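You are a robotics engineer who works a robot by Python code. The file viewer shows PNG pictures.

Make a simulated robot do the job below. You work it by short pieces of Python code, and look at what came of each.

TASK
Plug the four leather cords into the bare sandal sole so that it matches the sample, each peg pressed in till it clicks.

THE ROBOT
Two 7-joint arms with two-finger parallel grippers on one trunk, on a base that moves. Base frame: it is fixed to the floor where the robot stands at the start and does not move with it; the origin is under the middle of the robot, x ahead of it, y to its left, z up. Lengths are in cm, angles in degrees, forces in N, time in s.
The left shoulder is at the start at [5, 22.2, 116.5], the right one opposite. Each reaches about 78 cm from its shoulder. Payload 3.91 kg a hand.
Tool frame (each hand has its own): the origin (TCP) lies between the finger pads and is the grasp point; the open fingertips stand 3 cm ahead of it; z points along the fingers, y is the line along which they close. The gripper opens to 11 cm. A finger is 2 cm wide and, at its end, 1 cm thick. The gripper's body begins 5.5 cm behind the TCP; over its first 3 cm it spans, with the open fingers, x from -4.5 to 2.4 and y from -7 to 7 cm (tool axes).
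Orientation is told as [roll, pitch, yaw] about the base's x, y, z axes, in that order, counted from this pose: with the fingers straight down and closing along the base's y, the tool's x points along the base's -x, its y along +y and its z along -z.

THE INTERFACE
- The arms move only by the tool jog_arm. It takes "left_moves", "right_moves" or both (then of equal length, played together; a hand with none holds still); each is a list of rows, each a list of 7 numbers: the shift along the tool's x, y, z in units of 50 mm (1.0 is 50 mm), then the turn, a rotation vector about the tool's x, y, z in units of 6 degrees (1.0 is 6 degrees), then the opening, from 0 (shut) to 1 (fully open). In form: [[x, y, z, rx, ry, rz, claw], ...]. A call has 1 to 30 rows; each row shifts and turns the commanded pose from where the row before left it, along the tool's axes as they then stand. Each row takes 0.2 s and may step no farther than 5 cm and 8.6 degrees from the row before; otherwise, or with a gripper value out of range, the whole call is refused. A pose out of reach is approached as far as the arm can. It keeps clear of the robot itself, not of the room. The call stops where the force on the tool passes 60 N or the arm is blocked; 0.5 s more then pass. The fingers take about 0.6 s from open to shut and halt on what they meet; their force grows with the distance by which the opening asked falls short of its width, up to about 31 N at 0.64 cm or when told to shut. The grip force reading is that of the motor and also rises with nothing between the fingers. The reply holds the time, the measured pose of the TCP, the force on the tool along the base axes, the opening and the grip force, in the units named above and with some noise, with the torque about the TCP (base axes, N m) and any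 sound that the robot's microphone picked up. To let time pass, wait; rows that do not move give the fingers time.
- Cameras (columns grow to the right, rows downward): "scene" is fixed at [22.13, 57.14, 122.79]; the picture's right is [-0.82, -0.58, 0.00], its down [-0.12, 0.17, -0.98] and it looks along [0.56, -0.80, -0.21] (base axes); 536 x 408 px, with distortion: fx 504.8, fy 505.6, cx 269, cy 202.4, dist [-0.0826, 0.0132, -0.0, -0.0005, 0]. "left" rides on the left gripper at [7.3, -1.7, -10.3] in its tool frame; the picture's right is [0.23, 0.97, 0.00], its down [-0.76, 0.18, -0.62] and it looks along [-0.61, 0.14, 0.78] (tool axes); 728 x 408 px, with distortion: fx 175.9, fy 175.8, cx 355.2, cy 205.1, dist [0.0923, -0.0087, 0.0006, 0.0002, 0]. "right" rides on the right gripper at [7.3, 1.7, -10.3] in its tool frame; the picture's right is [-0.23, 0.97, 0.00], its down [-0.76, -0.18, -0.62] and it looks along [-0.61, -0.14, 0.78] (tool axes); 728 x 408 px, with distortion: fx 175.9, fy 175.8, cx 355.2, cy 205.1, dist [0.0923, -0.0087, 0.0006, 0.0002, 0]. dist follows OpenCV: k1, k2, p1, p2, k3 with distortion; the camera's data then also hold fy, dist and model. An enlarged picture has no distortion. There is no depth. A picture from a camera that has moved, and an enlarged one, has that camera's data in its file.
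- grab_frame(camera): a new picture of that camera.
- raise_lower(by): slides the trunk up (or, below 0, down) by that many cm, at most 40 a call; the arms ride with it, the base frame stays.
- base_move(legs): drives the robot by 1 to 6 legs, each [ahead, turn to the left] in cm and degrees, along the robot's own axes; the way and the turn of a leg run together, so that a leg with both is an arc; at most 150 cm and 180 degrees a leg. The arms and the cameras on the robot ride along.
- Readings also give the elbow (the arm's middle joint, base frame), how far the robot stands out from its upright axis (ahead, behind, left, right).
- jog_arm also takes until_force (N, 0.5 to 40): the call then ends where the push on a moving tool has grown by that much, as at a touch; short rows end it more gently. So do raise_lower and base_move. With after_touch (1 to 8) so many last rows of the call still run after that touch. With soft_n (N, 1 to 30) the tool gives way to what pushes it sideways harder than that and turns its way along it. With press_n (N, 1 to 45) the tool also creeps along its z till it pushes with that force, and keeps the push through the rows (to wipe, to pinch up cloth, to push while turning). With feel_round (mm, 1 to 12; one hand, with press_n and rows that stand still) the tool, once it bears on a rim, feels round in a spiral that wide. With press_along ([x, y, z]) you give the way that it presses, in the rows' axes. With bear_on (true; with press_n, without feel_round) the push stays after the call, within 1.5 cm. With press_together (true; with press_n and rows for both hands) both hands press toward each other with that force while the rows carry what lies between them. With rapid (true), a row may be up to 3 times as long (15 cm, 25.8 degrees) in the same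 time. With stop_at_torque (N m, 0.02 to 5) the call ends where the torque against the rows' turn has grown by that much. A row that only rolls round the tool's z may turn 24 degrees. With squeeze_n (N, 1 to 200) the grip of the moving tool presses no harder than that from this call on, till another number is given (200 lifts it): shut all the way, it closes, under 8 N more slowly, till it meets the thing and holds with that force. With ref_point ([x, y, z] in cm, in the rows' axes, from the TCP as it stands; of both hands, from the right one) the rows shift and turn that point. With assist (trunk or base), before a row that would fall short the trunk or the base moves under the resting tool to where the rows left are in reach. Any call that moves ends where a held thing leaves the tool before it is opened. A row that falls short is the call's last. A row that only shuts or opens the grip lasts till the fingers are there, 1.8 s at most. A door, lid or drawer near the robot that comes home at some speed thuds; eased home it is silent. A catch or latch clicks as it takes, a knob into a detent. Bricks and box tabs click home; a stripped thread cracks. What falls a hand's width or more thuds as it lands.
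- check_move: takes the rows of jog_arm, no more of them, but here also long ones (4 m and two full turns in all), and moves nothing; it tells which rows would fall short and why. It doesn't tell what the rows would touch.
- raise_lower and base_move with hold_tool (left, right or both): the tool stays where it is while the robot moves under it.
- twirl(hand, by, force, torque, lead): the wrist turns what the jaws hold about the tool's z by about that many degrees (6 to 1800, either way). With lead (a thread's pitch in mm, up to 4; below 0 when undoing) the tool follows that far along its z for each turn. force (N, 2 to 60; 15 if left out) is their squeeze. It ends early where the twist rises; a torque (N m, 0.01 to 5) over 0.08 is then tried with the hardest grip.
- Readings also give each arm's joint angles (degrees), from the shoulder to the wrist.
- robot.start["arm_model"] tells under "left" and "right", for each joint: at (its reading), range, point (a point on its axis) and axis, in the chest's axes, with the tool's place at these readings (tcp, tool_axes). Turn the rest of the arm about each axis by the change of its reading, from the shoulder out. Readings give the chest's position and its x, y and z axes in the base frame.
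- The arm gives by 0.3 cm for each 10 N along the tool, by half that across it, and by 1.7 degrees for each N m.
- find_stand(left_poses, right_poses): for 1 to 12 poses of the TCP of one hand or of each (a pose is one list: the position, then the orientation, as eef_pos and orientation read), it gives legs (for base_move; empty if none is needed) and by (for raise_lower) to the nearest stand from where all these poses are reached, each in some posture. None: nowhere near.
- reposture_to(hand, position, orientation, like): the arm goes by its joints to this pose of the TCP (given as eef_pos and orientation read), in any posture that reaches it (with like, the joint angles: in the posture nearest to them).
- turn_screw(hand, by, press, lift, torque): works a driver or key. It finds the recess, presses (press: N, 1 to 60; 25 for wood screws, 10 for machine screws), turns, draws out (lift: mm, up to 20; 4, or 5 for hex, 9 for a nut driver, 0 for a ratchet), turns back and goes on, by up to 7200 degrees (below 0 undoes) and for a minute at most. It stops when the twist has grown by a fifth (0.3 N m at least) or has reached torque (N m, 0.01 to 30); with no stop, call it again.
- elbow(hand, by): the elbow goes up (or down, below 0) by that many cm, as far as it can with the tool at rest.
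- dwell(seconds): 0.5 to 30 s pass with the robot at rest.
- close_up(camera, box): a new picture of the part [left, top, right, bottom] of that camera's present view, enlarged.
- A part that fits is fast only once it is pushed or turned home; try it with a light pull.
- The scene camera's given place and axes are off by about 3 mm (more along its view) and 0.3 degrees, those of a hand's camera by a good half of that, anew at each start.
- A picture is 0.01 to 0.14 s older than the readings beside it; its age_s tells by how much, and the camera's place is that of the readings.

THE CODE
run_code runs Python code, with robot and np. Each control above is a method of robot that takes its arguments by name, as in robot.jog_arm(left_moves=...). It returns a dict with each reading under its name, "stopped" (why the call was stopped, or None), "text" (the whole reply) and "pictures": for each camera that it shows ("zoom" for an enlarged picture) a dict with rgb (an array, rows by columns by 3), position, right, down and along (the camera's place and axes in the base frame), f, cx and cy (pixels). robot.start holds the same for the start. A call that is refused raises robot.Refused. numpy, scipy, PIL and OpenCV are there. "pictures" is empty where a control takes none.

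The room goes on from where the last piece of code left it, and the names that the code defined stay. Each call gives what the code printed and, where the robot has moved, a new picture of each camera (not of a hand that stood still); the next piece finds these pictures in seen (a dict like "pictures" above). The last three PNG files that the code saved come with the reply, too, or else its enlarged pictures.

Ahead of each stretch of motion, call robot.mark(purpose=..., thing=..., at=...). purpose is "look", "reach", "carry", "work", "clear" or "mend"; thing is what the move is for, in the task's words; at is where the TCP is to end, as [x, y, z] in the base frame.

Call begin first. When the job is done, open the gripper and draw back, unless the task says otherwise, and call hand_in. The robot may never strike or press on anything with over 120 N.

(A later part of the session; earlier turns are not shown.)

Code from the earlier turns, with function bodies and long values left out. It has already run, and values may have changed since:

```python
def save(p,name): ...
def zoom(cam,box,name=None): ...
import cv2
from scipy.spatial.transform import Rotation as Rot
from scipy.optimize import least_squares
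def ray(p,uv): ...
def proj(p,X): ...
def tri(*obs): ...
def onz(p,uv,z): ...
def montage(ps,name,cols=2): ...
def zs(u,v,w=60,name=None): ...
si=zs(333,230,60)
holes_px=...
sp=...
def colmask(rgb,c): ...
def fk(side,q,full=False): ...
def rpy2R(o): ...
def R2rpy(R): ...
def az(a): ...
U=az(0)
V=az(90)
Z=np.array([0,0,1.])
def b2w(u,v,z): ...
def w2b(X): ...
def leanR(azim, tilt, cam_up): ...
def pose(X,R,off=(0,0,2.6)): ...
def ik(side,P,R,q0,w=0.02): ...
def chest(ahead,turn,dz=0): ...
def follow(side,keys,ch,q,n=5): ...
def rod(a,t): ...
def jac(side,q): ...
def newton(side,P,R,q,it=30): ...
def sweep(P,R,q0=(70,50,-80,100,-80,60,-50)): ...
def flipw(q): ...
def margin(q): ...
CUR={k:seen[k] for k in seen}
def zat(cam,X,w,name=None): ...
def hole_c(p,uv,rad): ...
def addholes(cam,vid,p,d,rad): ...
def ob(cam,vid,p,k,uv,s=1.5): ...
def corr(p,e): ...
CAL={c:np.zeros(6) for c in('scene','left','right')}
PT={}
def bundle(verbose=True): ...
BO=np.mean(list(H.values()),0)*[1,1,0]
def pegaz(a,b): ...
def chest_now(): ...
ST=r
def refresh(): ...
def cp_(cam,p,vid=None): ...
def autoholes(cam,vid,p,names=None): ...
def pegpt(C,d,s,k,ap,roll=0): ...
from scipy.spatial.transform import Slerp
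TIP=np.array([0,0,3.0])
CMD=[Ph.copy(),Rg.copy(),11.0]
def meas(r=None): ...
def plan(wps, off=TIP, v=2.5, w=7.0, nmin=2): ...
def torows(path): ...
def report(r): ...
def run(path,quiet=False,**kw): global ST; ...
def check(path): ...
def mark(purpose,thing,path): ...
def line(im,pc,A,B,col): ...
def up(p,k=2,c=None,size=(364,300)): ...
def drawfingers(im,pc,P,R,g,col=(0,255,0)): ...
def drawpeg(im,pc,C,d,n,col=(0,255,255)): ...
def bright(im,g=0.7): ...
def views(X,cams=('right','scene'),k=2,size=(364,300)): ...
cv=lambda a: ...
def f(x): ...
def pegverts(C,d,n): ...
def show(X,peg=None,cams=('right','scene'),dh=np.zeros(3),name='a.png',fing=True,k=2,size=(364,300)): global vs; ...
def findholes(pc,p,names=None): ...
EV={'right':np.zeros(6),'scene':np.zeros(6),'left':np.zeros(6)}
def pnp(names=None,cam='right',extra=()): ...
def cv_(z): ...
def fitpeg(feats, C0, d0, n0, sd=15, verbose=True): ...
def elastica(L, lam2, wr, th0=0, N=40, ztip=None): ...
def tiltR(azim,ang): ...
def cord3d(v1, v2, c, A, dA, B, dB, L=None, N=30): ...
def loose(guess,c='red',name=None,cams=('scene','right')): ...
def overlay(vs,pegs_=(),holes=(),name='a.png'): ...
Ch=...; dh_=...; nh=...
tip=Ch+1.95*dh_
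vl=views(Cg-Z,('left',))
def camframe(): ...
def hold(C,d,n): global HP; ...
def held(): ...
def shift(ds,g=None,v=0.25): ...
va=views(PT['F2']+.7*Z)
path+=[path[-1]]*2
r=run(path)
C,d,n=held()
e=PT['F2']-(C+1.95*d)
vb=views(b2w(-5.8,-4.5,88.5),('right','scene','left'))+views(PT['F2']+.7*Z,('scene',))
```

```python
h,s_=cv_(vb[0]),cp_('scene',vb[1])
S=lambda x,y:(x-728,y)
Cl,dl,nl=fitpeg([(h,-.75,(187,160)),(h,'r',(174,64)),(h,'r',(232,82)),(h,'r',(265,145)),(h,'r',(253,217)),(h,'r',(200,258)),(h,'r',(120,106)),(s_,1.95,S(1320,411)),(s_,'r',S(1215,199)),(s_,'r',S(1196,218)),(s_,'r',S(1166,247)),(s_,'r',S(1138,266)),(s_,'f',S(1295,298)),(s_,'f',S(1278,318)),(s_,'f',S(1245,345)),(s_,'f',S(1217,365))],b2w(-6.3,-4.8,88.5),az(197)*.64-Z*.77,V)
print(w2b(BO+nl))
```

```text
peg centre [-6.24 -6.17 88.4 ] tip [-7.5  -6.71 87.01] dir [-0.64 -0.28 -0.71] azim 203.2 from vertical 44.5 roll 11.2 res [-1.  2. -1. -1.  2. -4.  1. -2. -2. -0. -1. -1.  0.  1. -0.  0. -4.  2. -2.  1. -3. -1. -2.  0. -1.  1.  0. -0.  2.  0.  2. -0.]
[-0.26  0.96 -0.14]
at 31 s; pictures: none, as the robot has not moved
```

```python
CTp=np.array([7.33,1.70,-10.28]);CTR=np.array([[-0.2278,0.9737,0],[-0.7612,-0.1781,-0.6236],[-0.6072,-0.1420,0.7817]]).T
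CTR=Rot.from_matrix(CTR).as_matrix()
CTp2=CTp+CTR@CAL['right'][:3];CTR2=CTR@rod(np.radians(CAL['right'][3:]),1)
print('peg in tool by camera',CTp2+CTR2@HP[0],CTR2@HP[1],CTR2@HP[2])
def truetool():
    o,M=camframe();R=M@CTR2.T;return o-R@CTp2,R
def graspR(d,n,gam):
    m=np.cross(n,d);m*=-np.sign(m[2]);g=np.radians(gam)
    z=np.cos(g)*d+np.sin(g)*m;x=np.sin(g)*d-np.cos(g)*m
    return np.column_stack([x,np.cross(z,x),z])
def goff(gam,w0=-0.25,clear=0.15):
    g=np.radians(gam);s0=0.75-clear-np.sin(g)
    s=np.array([np.sin(g),0,np.cos(g)]);w=np.array([np.cos(g),0,-np.sin(g)])
    return np.array([0,0,3.05])-s0*s-w0*w
DH=0.2*U+0.1*V-0.15*Z
R2=graspR(dl,nl,42);G2=goff(42);print(w2b(BO+R2.T),G2)
path=[(CMD[0]-0.15*Z,CMD[1],0),(CMD[0]-0.15*Z,CMD[1],2.6)]
mark('clear','the near red cord, first peg',path);run(path,quiet=True)
t0=CMD[0]+CMD[1]@G2
def mid(Ra,Rb,s): return Slerp([0,1],Rot.from_matrix([Ra,Rb]))(s).as_matrix()
path=plan([(t0-2.5*CMD[1][:,2]+0.7*Z,CMD[1],2.6),(b2w(3.5,-1.5,96.5),mid(CMD[1],R2,.35),2.6),(b2w(-2.5,-4.5,96.8),mid(CMD[1],R2,.75),2.6),(Cl-DH-3.3*R2[:,2],R2,2.6)],off=G2,v=1.8)
check(path);mark('reach','the near red cord, second peg',path);r=run(path)
pnp(['F1','F3','F4','N1','N2','N3','N4'],'scene');pnp(['N2','N3','N4','F3','F4'])
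vb=views(Cl,('right','scene'));overlay(vb,[(Cl,dl,nl)])
```

```text
peg in tool by camera [ 0.14 -0.1   3.26] [-0.7   0.01  0.71] [-0.71 -0.01 -0.7 ]
[[-0.97 -0.26  0.03]
 [-0.26  0.96 -0.14]
 [ 0.   -0.14 -0.99]] [0.23 0.   2.93]
every row is in reach
t: 34.7 | right_ft_force: [0.8, 0.0, -0.4] | right_moment: [0.01, 0.0, -0.04] | right_gripper_width: 2.6 | right_grasp_force: 0.1 | right_joint angles: [98.8, 66.1, -119.4, 119.9, 80.6, -77.8, 63.8] | right joints allow a turn about the tool's z of: [110.0, -230.0]
tip(bench) [-6.24 -5.6  91.75] off cmd [0.03 0.15 0.  ] [-0.07  0.33 -0.04] chest z 122.6 stopped None
pnp scene shift(bench) [-0.11  0.03 -0.  ] rot [-0.03 -0.02 -0.07] [('F1', [-0.4, -0.0]), ('F3', [-0.5, -0.1]), ('F4', [-0.2, -0.1]), ('N1', [0.0, -0.1]), ('N2', [0.6, -0.0]), ('N3', [0.5, 0.1]), ('N4', [0.0, 0.3])]
pnp right shift(bench) [0.14 0.19 0.05] rot [ 0.43 -0.12  0.47] [('N3', [0.9, 1.8]), ('N4', [0.5, -0.1]), ('F3', [-2.3, -2.0])]
at 35 s; pictures: scene, right, a.png
```

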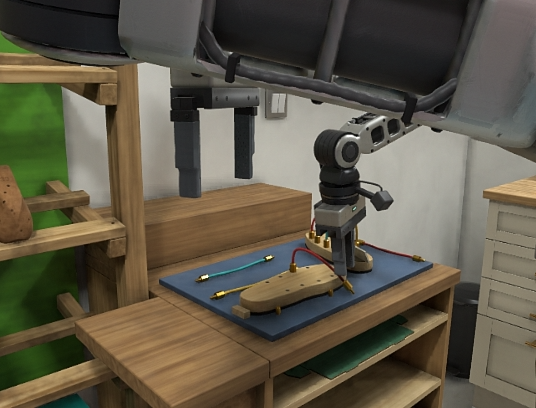

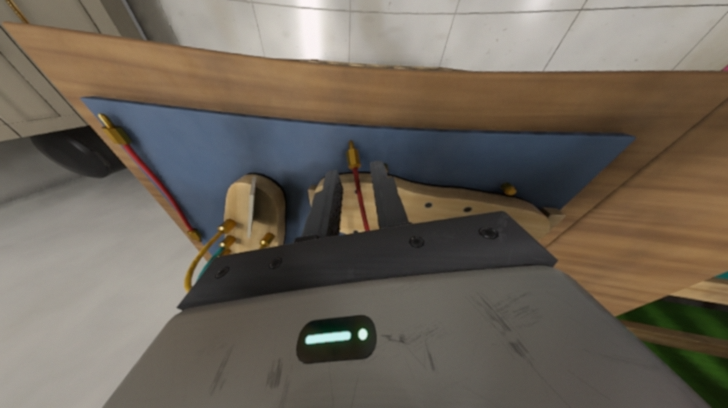

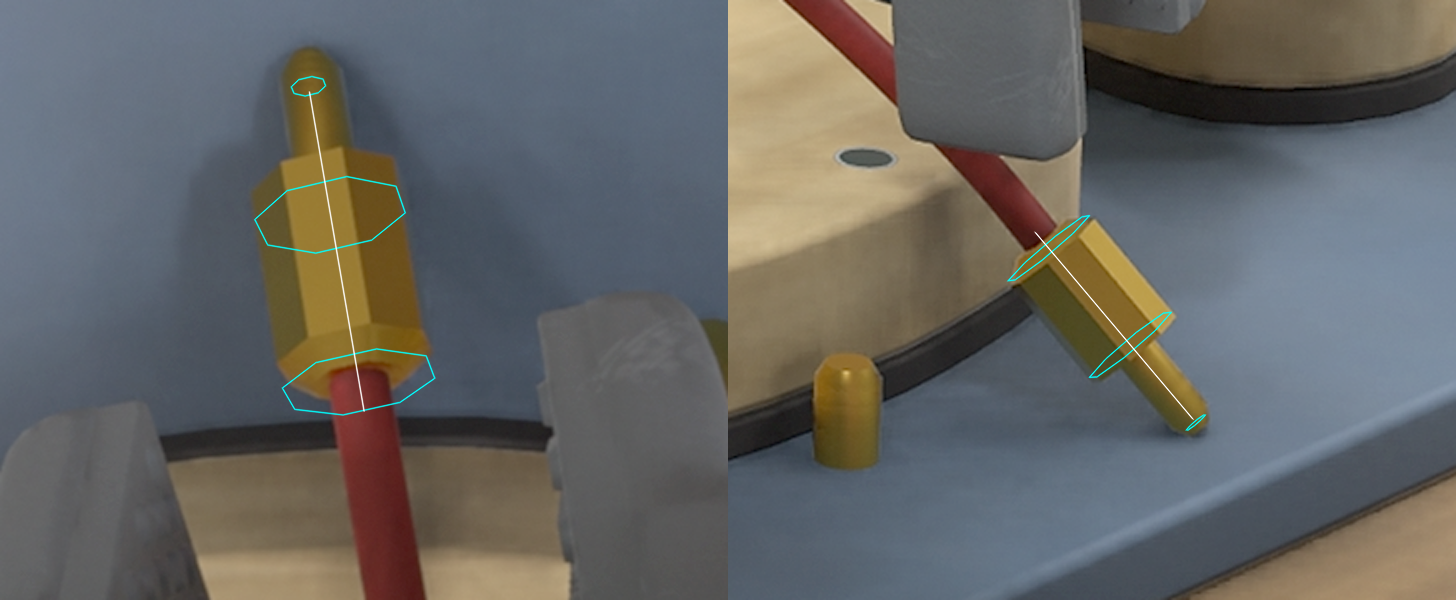

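```python
CTp2[1]+=0.10
H0={k:PT[k].copy() for k in holes_px};HC=np.mean(list(H0.values()),0)
LPOSE={k:vl[0][k] for k in('position','right','down','along')}   # the left hand rests: keep its fitted pose
_zoom=zoom
def zoom(cam,box,name=None):
    z=_zoom(cam,box,name)
    if cam=='left': z.update(LPOSE)
    z['cam']=cam;return z
EV['scene']=np.zeros(6)
def sole(sn,ln):
    obs=[]
    for cam,names in(('scene',sn),('left',ln)):
        CUR[cam]=robot.grab_frame(camera=cam)['pictures'][cam]
        for k in names:
            z=zat(cam,PT[k],{'scene':80}.get(cam,130));obs+=[(cv_(z),a,c) for _,a,c in findholes(cv_(z),z,[k])]
    P=lambda x,k:HC+rod(Z,np.radians(x[2]))@(H0[k]-HC)+x[0]*U+x[1]*V
    s=least_squares(lambda x:np.concatenate([proj(p,P(x,k))-c for p,k,c in obs]),np.zeros(3),loss='soft_l1')
    for k in H0: PT[k]=P(s.x,k)
    print('sole moved',s.x,[(o[0]['cam'][0]+o[1],r.round(1).tolist()) for o,r in zip(obs,s.fun.reshape(-1,2))])
sole(['F1','F3','F4','N1','N2','N3','N4'],['F1','F3','F4','N2','N3','N4'])
pnp(['N3','N4'])
h,s_=cv_(vb[0]),cv_(vb[1])
Cl,dl,nl=fitpeg([(h,'f',(281,162)),(h,'f',(342,147)),(h,'f',(395,157)),(h,'f',(251,192)),(h,'r',(310,337)),(h,'r',(372,324)),(h,'r',(423,331)),(h,'r',(276,366)),(h,1.95,(305,55)),(s_,1.95,S(1201,427)),(s_,'r',S(1096,220)),(s_,'r',S(1077,238)),(s_,'r',S(1047,266)),(s_,'r',S(1020,285)),(s_,'f',S(1176,317)),(s_,'f',S(1158,336)),(s_,'f',S(1126,363)),(s_,'f',S(1099,381))],Cl,dl,nl)
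def toolrel(C,d,n):
    P,R=truetool();print('peg in tool',R.T@(C-P),'dir',R.T@d,'flat',R.T@n,'| true-cmd',w2b(BO+P+R@TIP-CMD[0]-CMD[1]@TIP),np.degrees(Rot.from_matrix(R@CMD[1].T).as_rotvec()));return R.T@(C-P)
t=toolrel(Cl,dl,nl)
```

```text
sole moved [ 0.17 -0.11 -0.18] [('sF1', [-0.2, 0.4]), ('sF3', [-0.5, 0.2]), ('sF4', [-0.3, 0.1]), ('sN1', [-0.2, 0.1]), ('sN2', [0.2, 0.2]), ('sN3', [-0.0, 0.2]), ('sN4', [-0.5, 0.4]), ('lF1', [0.0, -0.2]), ('lF3', [0.1, 0.2]), ('lF4', [-0.1, -0.0]), ('lN2', [-0.4, -0.4]), ('lN3', [-0.2, -0.1]), ('lN4', [-0.1, 0.0])]
pnp right shift(bench) [ 0.27  0.07 -0.01] rot [-0.09 -0.05  0.07] [('N3', [0.4, -0.0]), ('N4', [-0.4, 0.1])]
peg centre [-6.15 -6.34 88.33] tip [-7.42 -6.87 86.95] dir [-0.65 -0.27 -0.71] azim 202.7 from vertical 45.1 roll 11.2 res [ 3.  1.  2.  3. -2.  3. -0. -1.  1.  0.  0.  0. -1.  0.  1. -4.  1.  2.  2. -0. -1.  1.  1.  1.  1. -0.  1.  1.  2. -0.  3. -1.  5. -1. -2.  2.]
peg in tool [ 0.25 -0.2   6.35] dir [0.67 0.   0.74] flat [-0.01  1.    0.  ] | true-cmd [ 0.27  0.14 -0.13] [-0.04  0.21 -0.07]
at 35 s; pictures: 263_zoom.png, 265_zoom.png, 266_zoom.png
```

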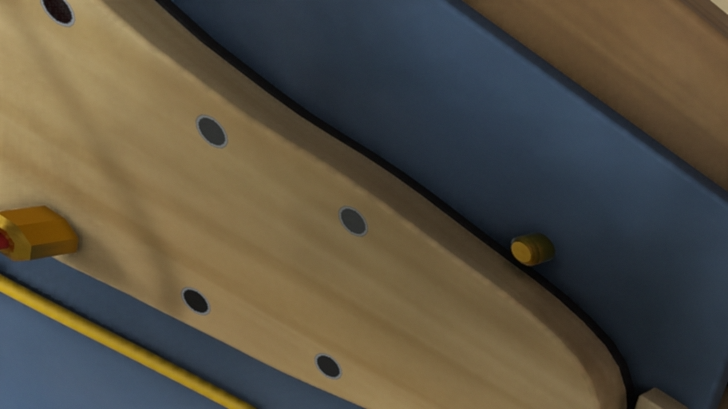

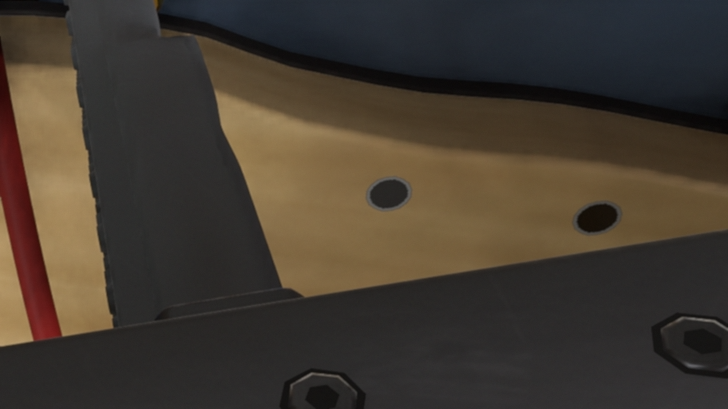

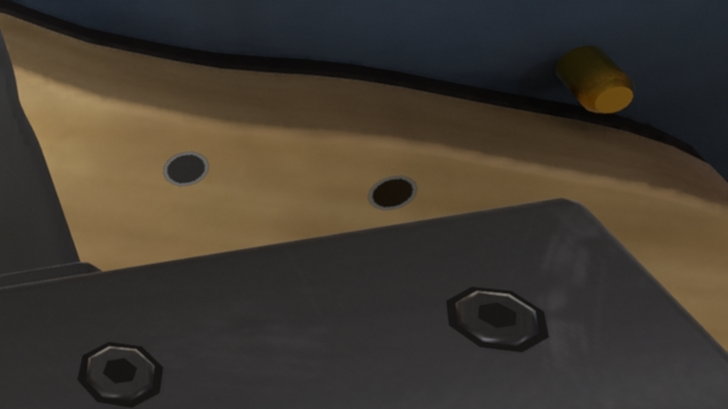

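```python
G2=np.array([0.15,0,3.0]);e=CMD[1]@(t-G2)
path=plan([(CMD[0]+e-1.5*CMD[1][:,2],CMD[1],2.2),(CMD[0]+e,CMD[1],2.2)],off=np.zeros(3),v=0.5)
mark('reach','the near red cord, second peg',path);r=run(path,until_force=5.0)
if not r['stopped']:
    r=run([(CMD[0],CMD[1],1.6),(CMD[0],CMD[1],0)])
pnp(['N3','N4'])
vb=views(Cl,('right','scene'));overlay(vb)
```

```text
t: 36.7 | right_ft_force: [1.2, -0.4, -0.4] | right_moment: [0.0, 0.0, -0.02] | right_gripper_width: 2.3 | right_grasp_force: 0.1 | right_joint angles: [94.1, 66.1, -120.9, 118.1, 76.2, -73.0, 63.9] | right joints allow a turn about the tool's z of: [110.0, -230.0]
tip(bench) [-6.11 -6.35 88.43] off cmd [ 0.16  0.05 -0.03] [ 0.25  0.05 -0.05] chest z 122.6 stopped None
t: 37.7 | right_ft_force: [0.4, 0.2, -0.3] | right_mean force: [-0.08, -0.17, 0.12] | right_moment: [-0.01, -0.02, -0.01] | right_gripper_width: 1.1 | right_grasp_force: 31.5 | right_joint angles: [94.1, 66.1, -120.9, 118.1, 76.2, -73.0, 64.0] | right joints allow a turn about the tool's z of: [110.0, -230.0]
tip(bench) [-6.12 -6.34 88.44] off cmd [ 0.15  0.06 -0.02] [ 0.25  0.05 -0.05] chest z 122.6 stopped None
pnp right shift(bench) [0.16 0.19 0.3 ] rot [-0.12  0.1   0.07] [('N4', [0.1, 0.1])]
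at 38 s; pictures: scene, right, a.png
```

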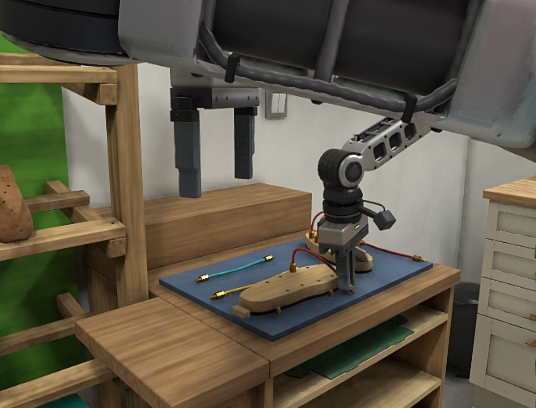

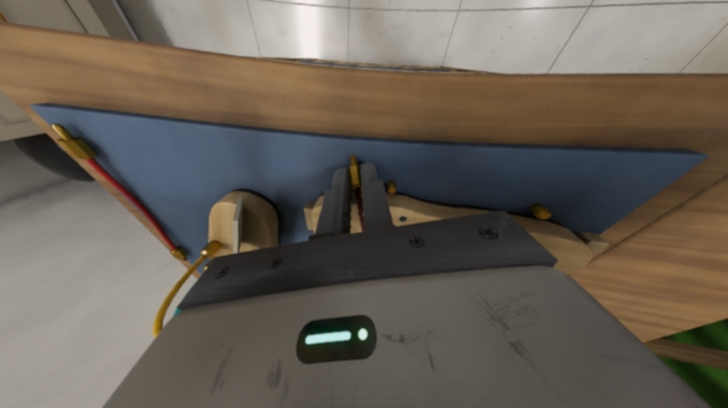

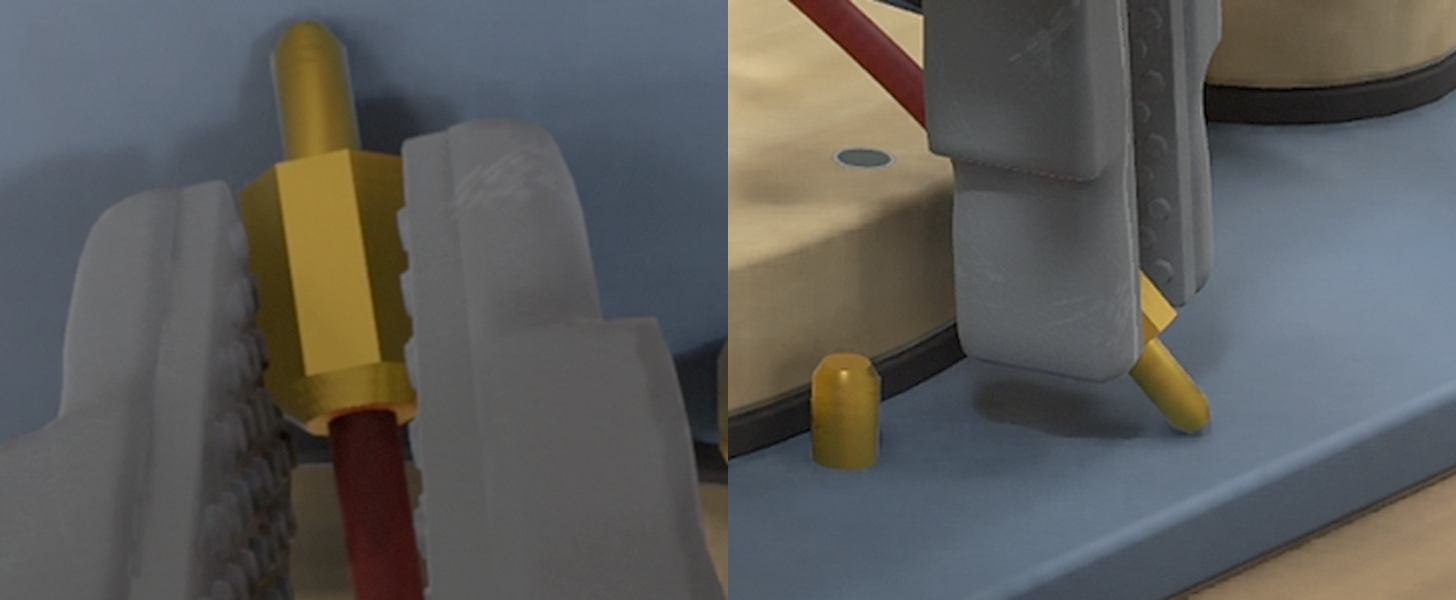

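```python
DH=0.3*U+0.15*V-0.13*Z
Rt=leanR(200,42,False)
path=plan([(Cl-DH+2.6*Z-0.1*U,mid(CMD[1],Rt,.35),0),(Cl-DH+4.1*Z+1.0*U+.3*V,mid(CMD[1],Rt,.75),0),(PT['N1']-DH+2.5*Z,Rt,0)],off=G2,v=0.9)
check(path);mark('carry','the near red cord, second peg',path);r=run(path)
sole(['F1','F3','F4','N2','N3','N4'],['F1','F3','F4','N2','N3','N4'])
pnp(['N1','N2','N3','N4'])
vb=views(PT['N1']+1.3*Z,('right','scene'));overlay(vb,[],['N1'])
```

```text
every row is in reach
t: 40.0 | right_ft_force: [0.4, -1.3, -0.4] | right_moment: [0.03, 0.0, 0.01] | right_gripper_width: 1.1 | right_grasp_force: 30.8 | right_joint angles: [86.2, 88.9, -124.7, 139.1, 12.2, -53.2, 85.8] | right joints allow a turn about the tool's z of: [80.0, -260.0]
tip(bench) [-3.35 -5.69 92.36] off cmd [-0.02 -0.02  0.1 ] [0.04 0.21 0.07] chest z 122.6 stopped None
sole moved [ 0.18 -0.12 -0.14] [('sF1', [0.1, 0.4]), ('sF3', [-0.5, 0.1]), ('sF4', [-0.5, -0.3]), ('sN2', [0.2, -0.1]), ('sN3', [-0.2, 0.2]), ('sN4', [-0.2, -0.1]), ('lF1', [-0.0, -0.1]), ('lF3', [0.2, 0.1]), ('lF4', [0.1, 0.0]), ('lN2', [-0.3, -0.4]), ('lN3', [-0.3, -0.3]), ('lN4', [-0.0, -0.0])]
pnp right shift(bench) [ 0.21  0.11 -0.08] rot [-0.02 -0.01  0.03] [('N1', [0.5, 0.1]), ('N2', [-0.4, -0.2]), ('N3', [-0.2, 0.0]), ('N4', [0.1, 0.1])]
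at 40 s; pictures: scene, right, a.png
```

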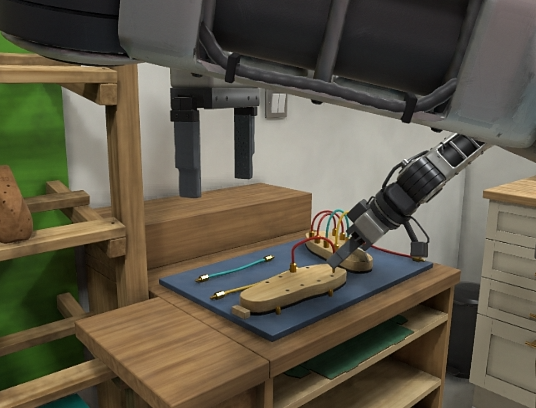

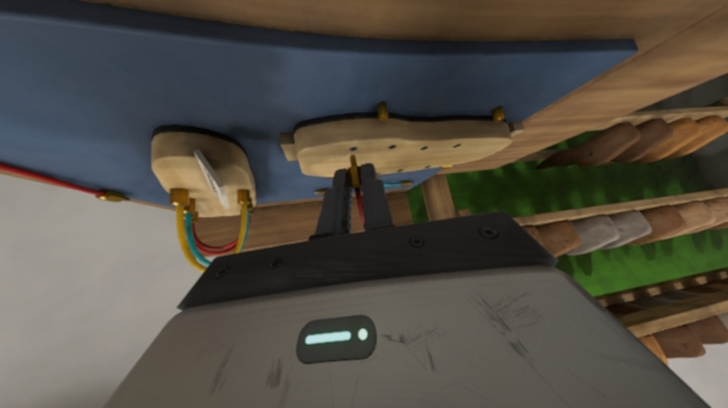

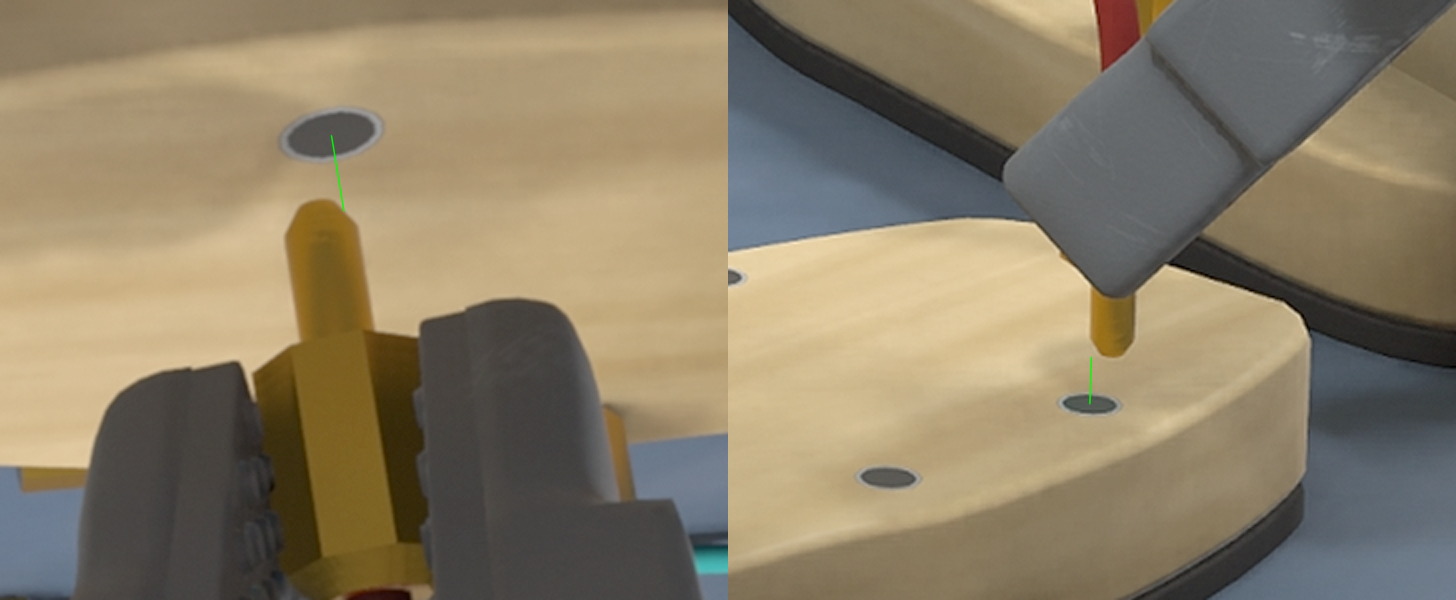

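```python
h,s_=cv_(vb[0]),cv_(vb[1])
Ch,dh_,nh=fitpeg([(h,'f',(292,346)),(h,'f',(362,330)),(h,'f',(253,373)),(h,'r',(322,557)),(h,'r',(397,543)),(h,1.95,(318,206)),(s_,1.95,S(1112.5,353)),(s_,'a',S(1113,305))],PT['N1']+2.5*Z,-Z,az(110))
toolrel(Ch,dh_,nh);hold(Ch,dh_,nh);e=PT['N1']-(Ch+1.95*dh_);print('hole-tip',w2b(BO+e))
def depth(k,hn):
    pnp(hn);C,d,n=held();e=PT[k]-(C+1.95*d);print('hole-tip',w2b(BO+e));return e
def insert(k,hn,thing):
    C,d,n=held();tip=C+1.95*d;e=PT[k]-tip;assert np.linalg.norm(e[:2])<1.0
    ax=np.cross(d,-Z);Rc=rod(ax,1) if np.linalg.norm(ax)>0.025 else np.eye(3)
    P,R=truetool();off=R.T@(tip-P)
    path=plan([(CMD[0]+CMD[1]@off+e+0.2*Z,Rc@CMD[1],0)],off=off,v=0.3,w=2)
    mark('carry',thing,path);run(path,quiet=True);e=depth(k,hn)
    if np.linalg.norm(e[:2])>0.16: print('not centred');return False
    path=shift([e*[1,1,0.4],e-0.7*Z],v=0.25)
    last=path[-1][0];path+=[(last-0.125*i*Z,CMD[1],0) for i in range(1,9)]
    mark('work',thing,path);r=run(path,until_force=28.0);depth(k,hn)
    return 'heard' in r
ok=insert('N1',['N2','N3','N4'],'the near red cord, second peg');print(ok)
vb=views(PT['N1']+.7*Z,('right','scene'));overlay(vb)
```

```text
peg centre [-3.21 -5.78 92.12] tip [-3.28 -5.79 90.17] dir [-0.04 -0.   -1.  ] azim 185.6 from vertical 2.2 roll -15.7 res [-1. -1.  0.  0.  0. -1.  2.  0. -1.  0.  0.  0.  0. -0. -0.  0.]
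peg in tool [0.16 0.   2.9 ] dir [0.69 0.01 0.72] flat [ 0.01  1.   -0.02] | true-cmd [ 0.3  -0.05 -0.12] [-0.03  0.26  0.09]
hole-tip [ 0.16  0.22 -0.64]
pnp right shift(bench) [ 0.17  0.09 -0.08] rot [-0.01 -0.1   0.01] [('N2', [0.3, -0.0]), ('N3', [-0.1, -0.0]), ('N4', [-0.2, 0.1])]
hole-tip [ 0.19 -0.   -0.24]
not centred
False
at 41 s; pictures: scene, right, a.png
```

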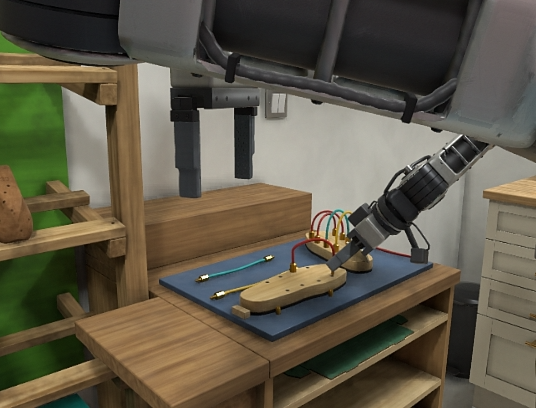

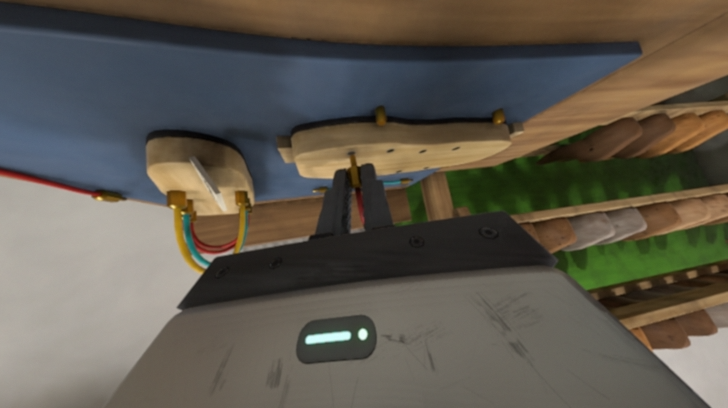

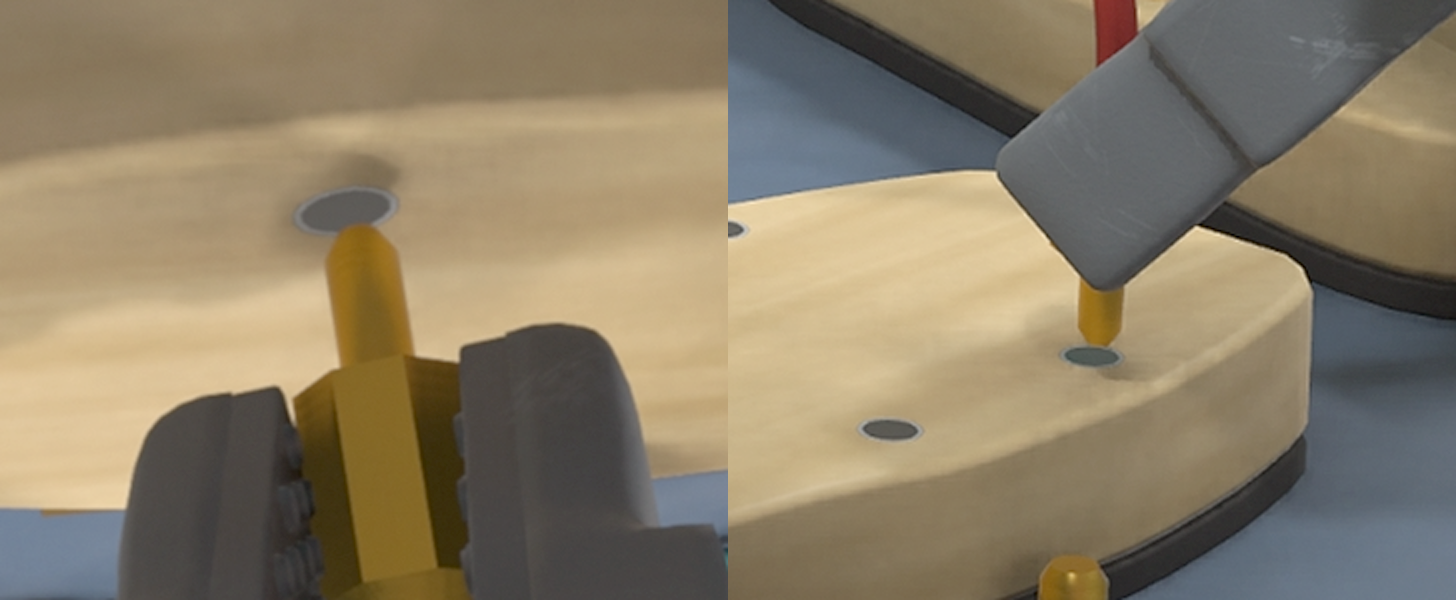

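```python
def press(k,hn,thing,e):
    path=shift([e*[1,1,0.3],e-0.7*Z],v=0.2)
    last=path[-1][0];path+=[(last-0.125*i*Z,CMD[1],0) for i in range(1,9)]
    mark('work',thing,path);r=run(path,until_force=28.0);depth(k,hn)
    return 'heard' in r
C,d,n=held();e=PT['N1']-(C+1.95*d)
ok=press('N1',['N2','N3','N4'],'the near red cord, second peg',e);print(ok)
vb=views(PT['N1']+.7*Z,('right','scene'));overlay(vb)
```

```text
t: 44.1 | right_ft_force: [-4.5, -0.9, 12.3] | right_moment: [0.03, -0.04, -0.03] | right_gripper_width: 1.1 | right_grasp_force: 31.1 | right_joint angles: [81.8, 85.3, -126.5, 136.7, 1.5, -53.4, 94.4] | right joints allow a turn about the tool's z of: [80.0, -270.0] | heard: snap
tip(bench) [-3.25 -5.42 90.57] off cmd [-0.19  0.08  0.66] [ 0.09 -0.29  0.02] chest z 122.63 stopped None
pnp right shift(bench) [0.16 0.12 0.01] rot [-0.   -0.04 -0.08] [('N2', [0.4, 0.2]), ('N3', [-0.3, 0.0]), ('N4', [-0.1, -0.2])]
hole-tip [0.03 0.01 1.14]
True
at 44 s; pictures: scene, right, a.png
```

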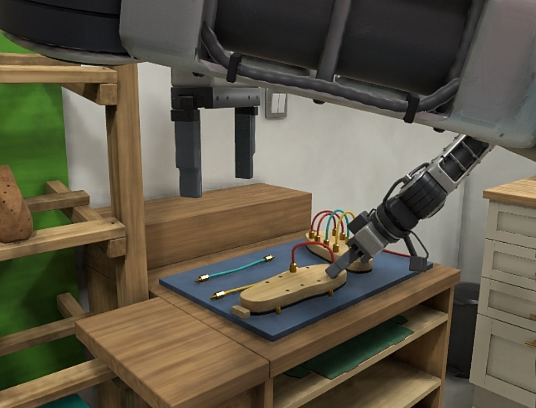

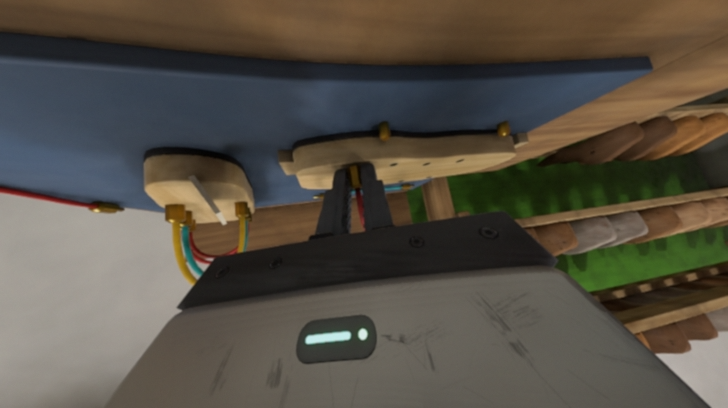

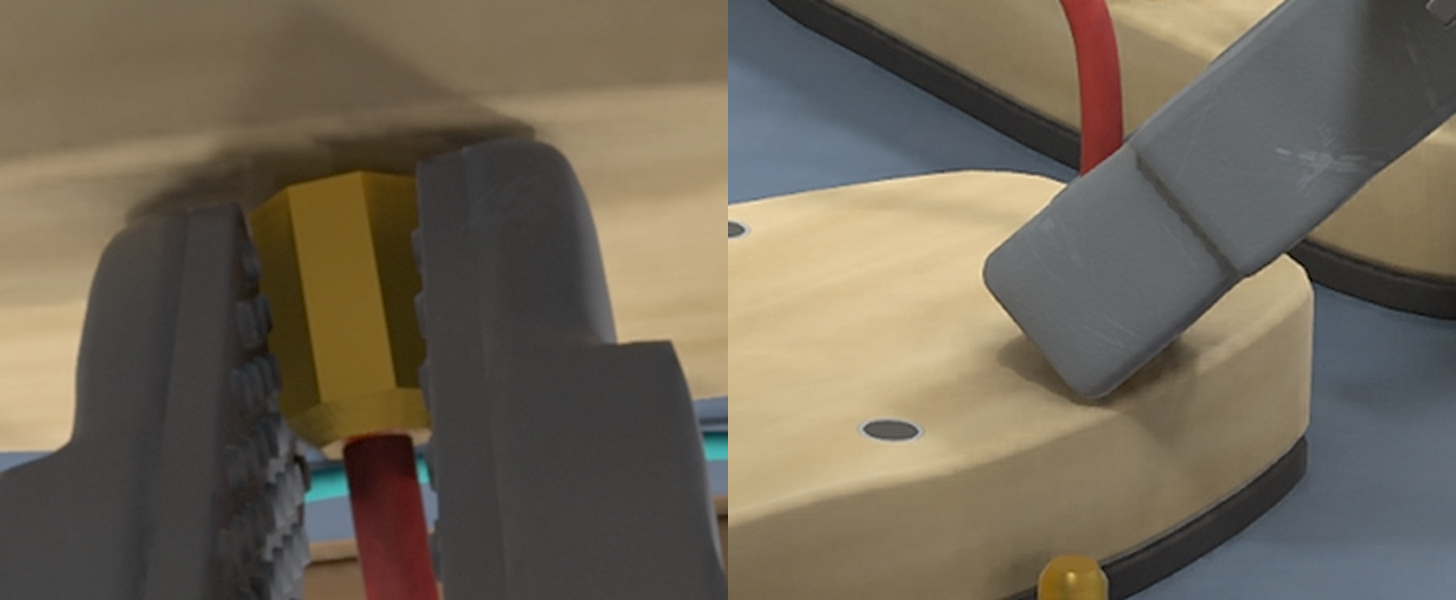

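```python
SH={k:onz(cp_('scene',si),(v[0]/2,v[1]/2),90.35) for k,v in sp.items()};print({k:w2b(v)[:2] for k,v in SH.items()})
print(w2b(PT['redFf']),w2b(PT['redFn']))
def pull(k,hn,thing):
    fz=ST['right_ft_force'][2];dz=0.5*(meas()[0][2]-CMD[0][2]+0.05*fz)
    path=shift([(dz+0.12)*Z],v=0.25);path+=[path[-1]]*2;mark('work',thing+' (light pull)',path);r=run(path,quiet=True)
    print('pull',r.get('right_mean force'),r.get('heard'));return depth(k,hn)
def release(thing,g=2.4):
    path=[(CMD[0]-0.08*Z,CMD[1],g),(CMD[0]-0.08*Z,CMD[1],g)];mark('clear',thing,path);run(path,quiet=True)
e=pull('N1',['N2','N3','N4'],'the near red cord, second peg')
assert e[2]>1.0
release('the near red cord, second peg')
a1=pegaz('redFf','redFn');print(a1)
Rg=leanR(a1+180,45,False);GOFF=np.array([0.11,0,3.25]);Cp=PT['redFf']
t0=CMD[0]+CMD[1]@GOFF
path=plan([(t0-3.0*CMD[1][:,2]+0.4*Z,CMD[1],2.4),(b2w(-7,-12,96),mid(CMD[1],Rg,.3),2.6),(b2w(-4.5,-26,97),mid(CMD[1],Rg,.8),2.6),(Cp-DH+8*Z-7*U,Rg,2.6),(Cp-DH+2.5*Z-1.2*U,Rg,2.6)],off=GOFF,v=2.5)
check(path)
```

```text
{'L1': array([ 15.73, -20.84]), 'L2': array([ 12.43, -19.09]), 'L3': array([  8.91, -18.  ]), 'L4': array([  5.43, -17.03]), 'R1': array([ 13.4 , -26.34]), 'R2': array([ 10.11, -25.06]), 'R3': array([  6.97, -23.1 ]), 'R4': array([  3.62, -21.75])}
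[ 10.19 -32.17  87.51] [ -5.49 -31.43  87.51]
pull [-1.93, 0.48, -1.87] None
pnp right shift(bench) [ 0.22  0.1  -0.14] rot [-0.01 -0.14  0.06] [('N2', [0.3, -0.2]), ('N3', [-0.1, 0.1]), ('N4', [-0.3, 0.2])]
hole-tip [0.03 0.01 1.13]
-2.714432837977476
right hand would fall short: row 3, 4 (row 3: joint 4 at its end (1 is at the shoulder); short by 2.6 cm and 2.0 degrees; another posture of the arm reaches the last pose; with assist the robot looks for a place from which the rows are in reach)
at 46 s; pictures: scene, right, 325_zoom.png, 326_zoom.png, 327_zoom.png
```

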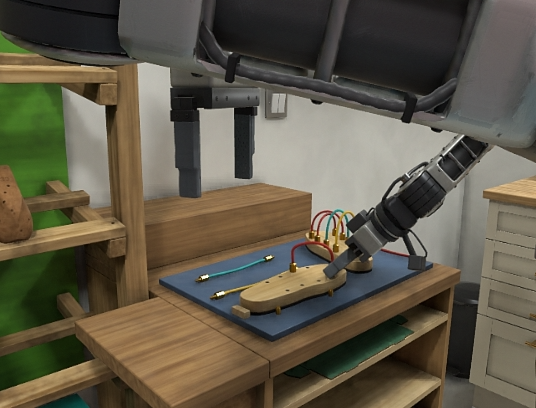

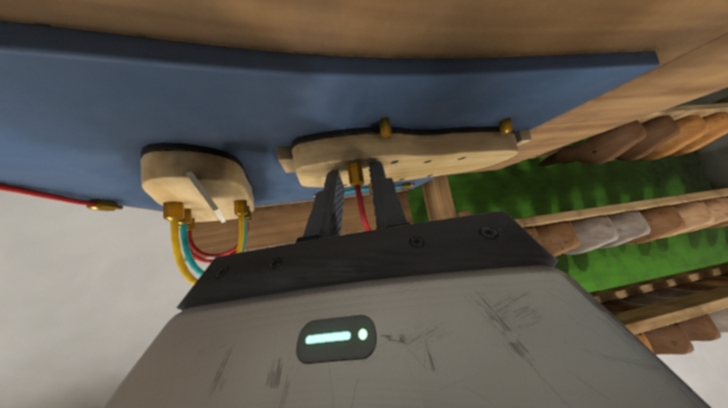

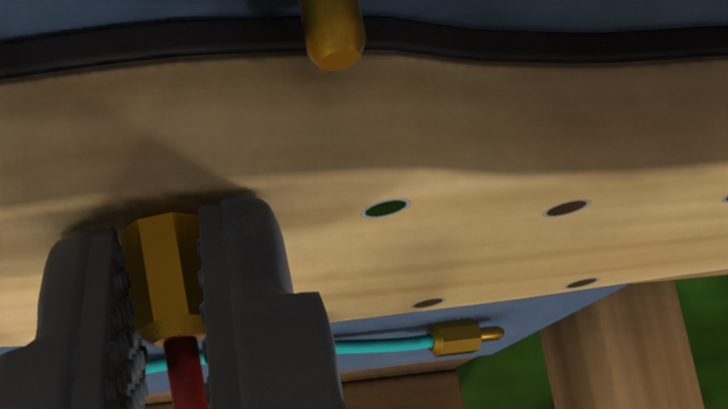

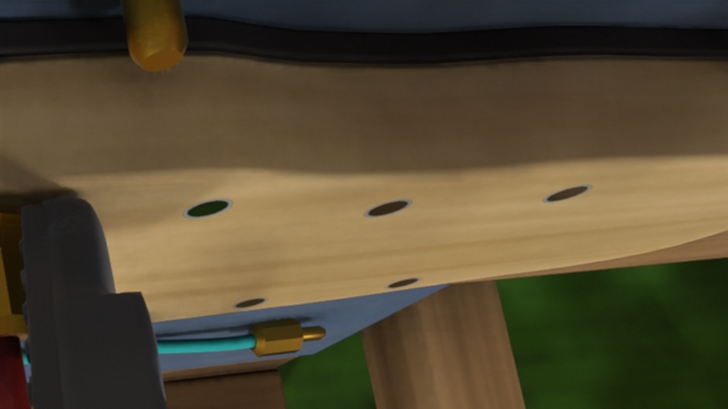

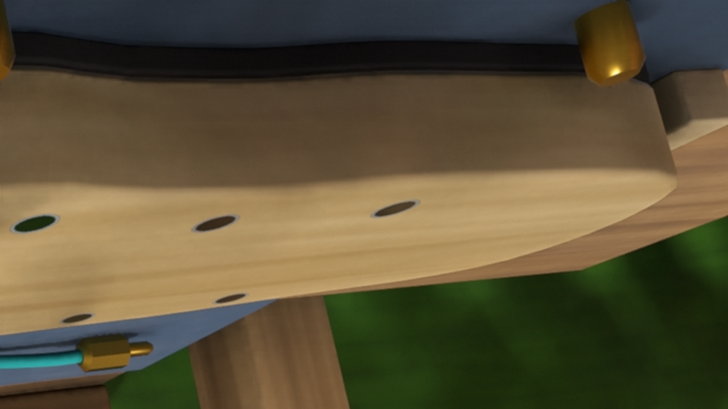

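```python
path=plan([(t0+2.6*az(200)+1.2*Z,leanR(198,27,False),2.4),(b2w(-6.5,-12,95),leanR(190,20,False),2.6),(b2w(-4.5,-26,96.5),leanR(180,33,False),2.6),(Cp-DH+7*Z-7*U,Rg,2.6),(Cp-DH+2.2*Z-1.0*U,Rg,2.6)],off=GOFF,v=2.3)
c=robot.check_move(right_moves=torows(path))['text'];print(c,len(path))
assert c.startswith('every')
mark('reach','the other red cord, far peg',path);r=run(path)
sole(['F1','F3','F4','N2','N3','N4'],['F1','F3','F4','N2','N3','N4'])
def guesscam():
    # no holes in sight: take the commanded pose and the known offset for the hand camera
    p=CUR['right']=robot.grab_frame(camera='right')['pictures']['right'];C=np.column_stack([p['right'],p['down'],p['along']])
    EV['right']=np.r_[C.T@(0.22*U+0.12*V-0.07*Z),0,0,0]
guesscam()
vb=views(Cp,('right','scene'))+views(PT['N1']+Z,('scene',))+[zat('scene',b2w(0,-3,92),100)];overlay(vb,[(Cp,az(a1),V)])
```

```text
every row is in reach 21
t: 51.1 | right_ft_force: [0.1, 0.1, -0.4] | right_moment: [-0.03, 0.01, 0.02] | right_gripper_width: 2.69 | right_grasp_force: 0.0 | right_joint angles: [101.5, 105.7, -131.4, 99.7, 37.3, -24.7, 58.4] | right joints allow a turn about the tool's z of: [170.0, -360.0]
tip(bench) [  8.74 -32.16  90.  ] off cmd [-0.01  0.16 -0.08] [0.02 0.1  0.21] chest z 122.68 stopped None
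sole moved [ 0.19 -0.14 -0.12] [('sF1', [0.5, 0.2]), ('sF3', [-0.2, -0.1]), ('sF4', [-0.1, -0.4]), ('sN2', [0.4, -0.2]), ('sN3', [0.3, -0.0]), ('sN4', [0.1, -0.3]), ('lF1', [0.2, 0.1]), ('lF3', [0.5, 0.3]), ('lF4', [-0.1, -0.0]), ('lN2', [-0.0, 0.0]), ('lN3', [-0.1, 0.0]), ('lN4', [-0.0, 0.1])]
at 51 s; pictures: scene, right, a.png
```

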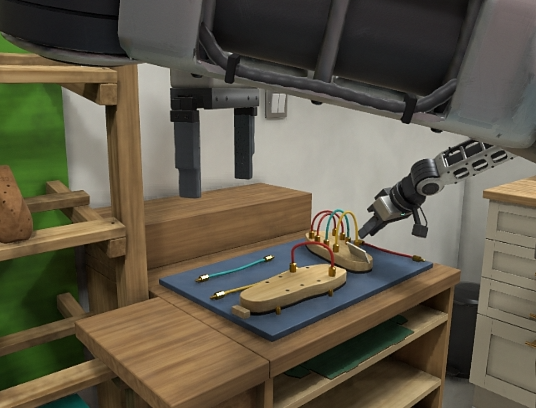

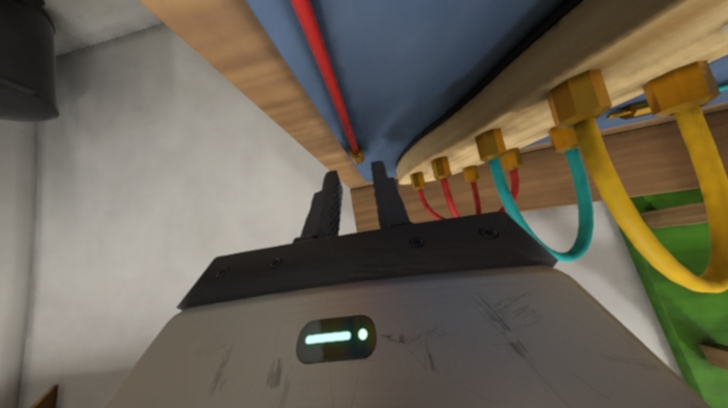

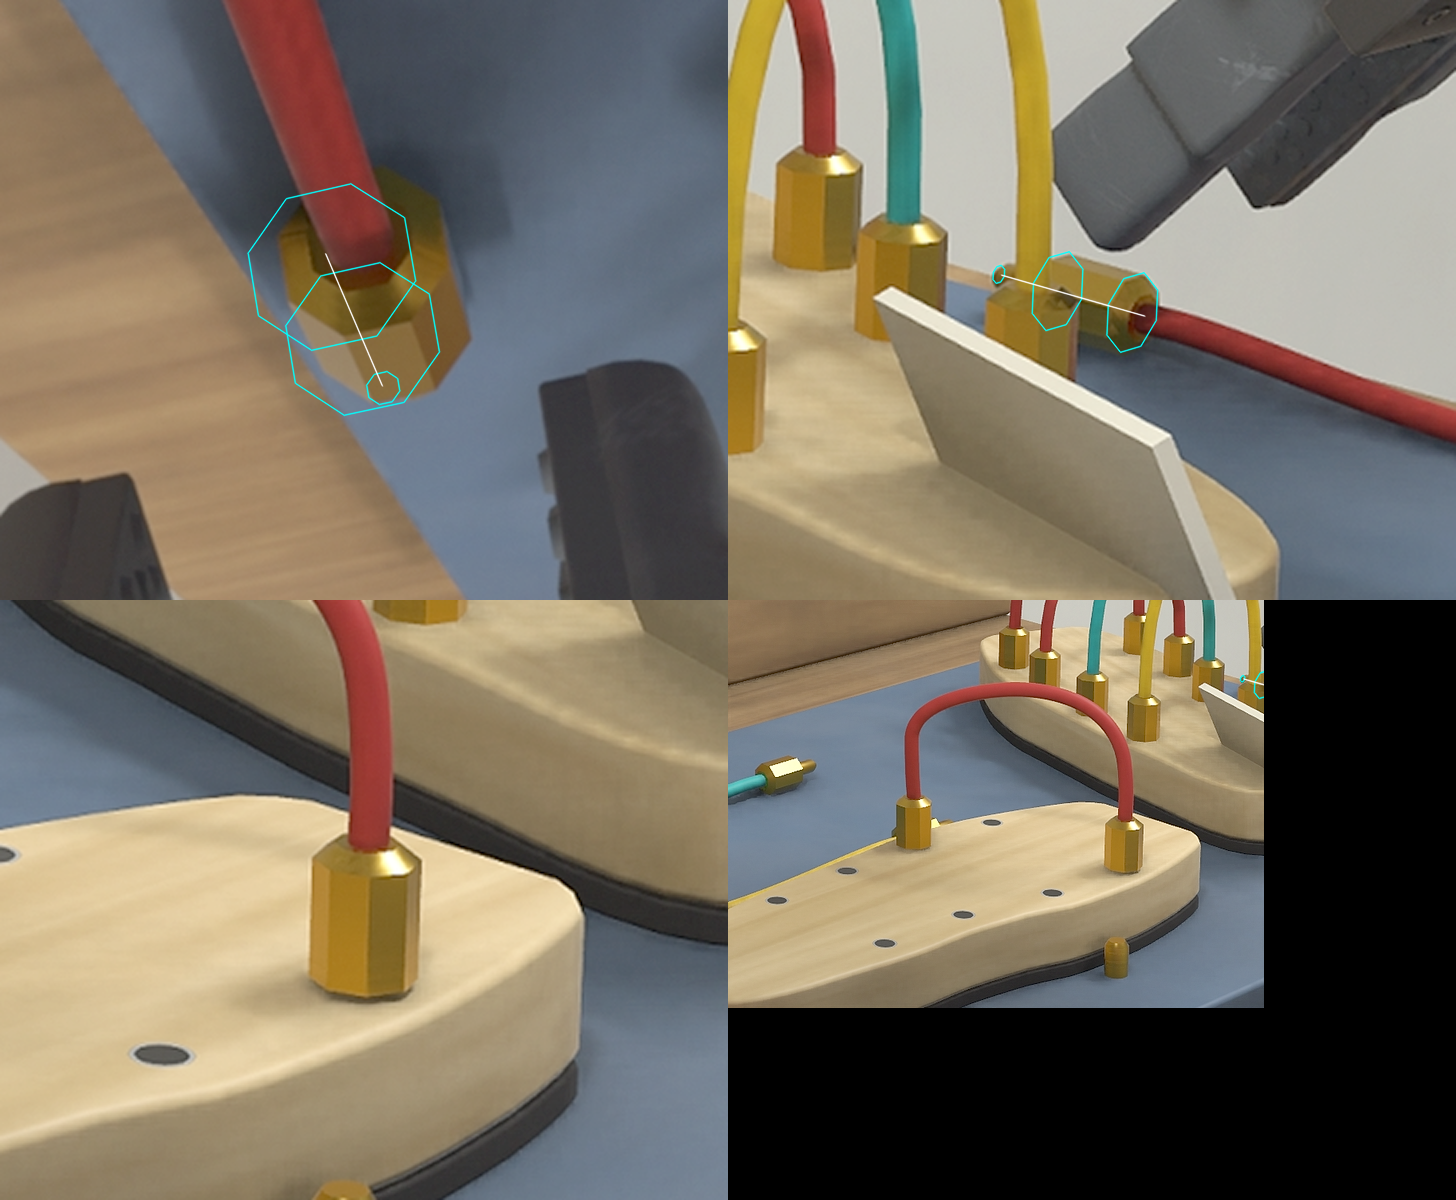

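```python
h,s_=cv_(vb[0]),cv_(vb[1])
Cl,dl,nl=fitpeg([(h,'r',(383,167)),(h,'r',(438,201)),(h,'r',(447,266)),(h,'r',(410,320)),(h,'r',(344,335)),(h,'r',(287,302)),(h,'r',(277,237)),(h,'f',(471,336)),(h,'f',(435,388)),(h,'f',(374,401)),(h,'f',(322,369)),(s_,-1.05,S(1143,317)),(s_,-.75,S(1132,312))],Cp,az(a1),V,sd=2)
t=toolrel(Cl,dl,nl);print('move',w2b(BO+CMD[1]@(t-GOFF)))
def seatview(ks,name='b.png',cam='scene'):
    ims=[];CUR[cam]=robot.grab_frame(camera=cam)['pictures'][cam]
    for k in ks:
        X=PT[k]+0.75*Z;z=zat(cam,X,70 if cam=='scene' else 122);z=up(z,4,proj(cv_(z),X),(90,110));im=bright(z['rgb']);pc=cv_(z)
        for hh in (0,1.5):
            for a in range(0,360,15):
                u,v=proj(pc,PT[k]+hh*Z+0.63*az(a));cv2.circle(im,(int(round(u)),int(round(v))),1,(0,255,255),-1)
        cv2.putText(im,k,(5,20),0,0.7,(0,0,0),2);ims.append(im)
    montage(ims,name,4)
seatview(['F2','N1'])
```

```text
peg centre [  9.99 -31.89  87.53] tip [ 11.94 -31.98  87.51] dir [ 1.   -0.04 -0.01] azim 357.5 from vertical 89.3 roll -0.1 res [-1. -0. -1. -0.  2. -1. -0.  2. -1.  1.  2. -1.  1.  1. -1.  1. -1. -0. -0.  0.  2. -0.  3.  3. -1.  4.]
peg in tool [0.99 0.34 5.44] dir [-0.7  -0.    0.71] flat [0. 1. 0.] | true-cmd [ 0.17  0.14 -0.14] [-0.03  0.13  0.21]
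move [ 0.94  0.3  -2.17]
at 51 s; pictures: b.png
```

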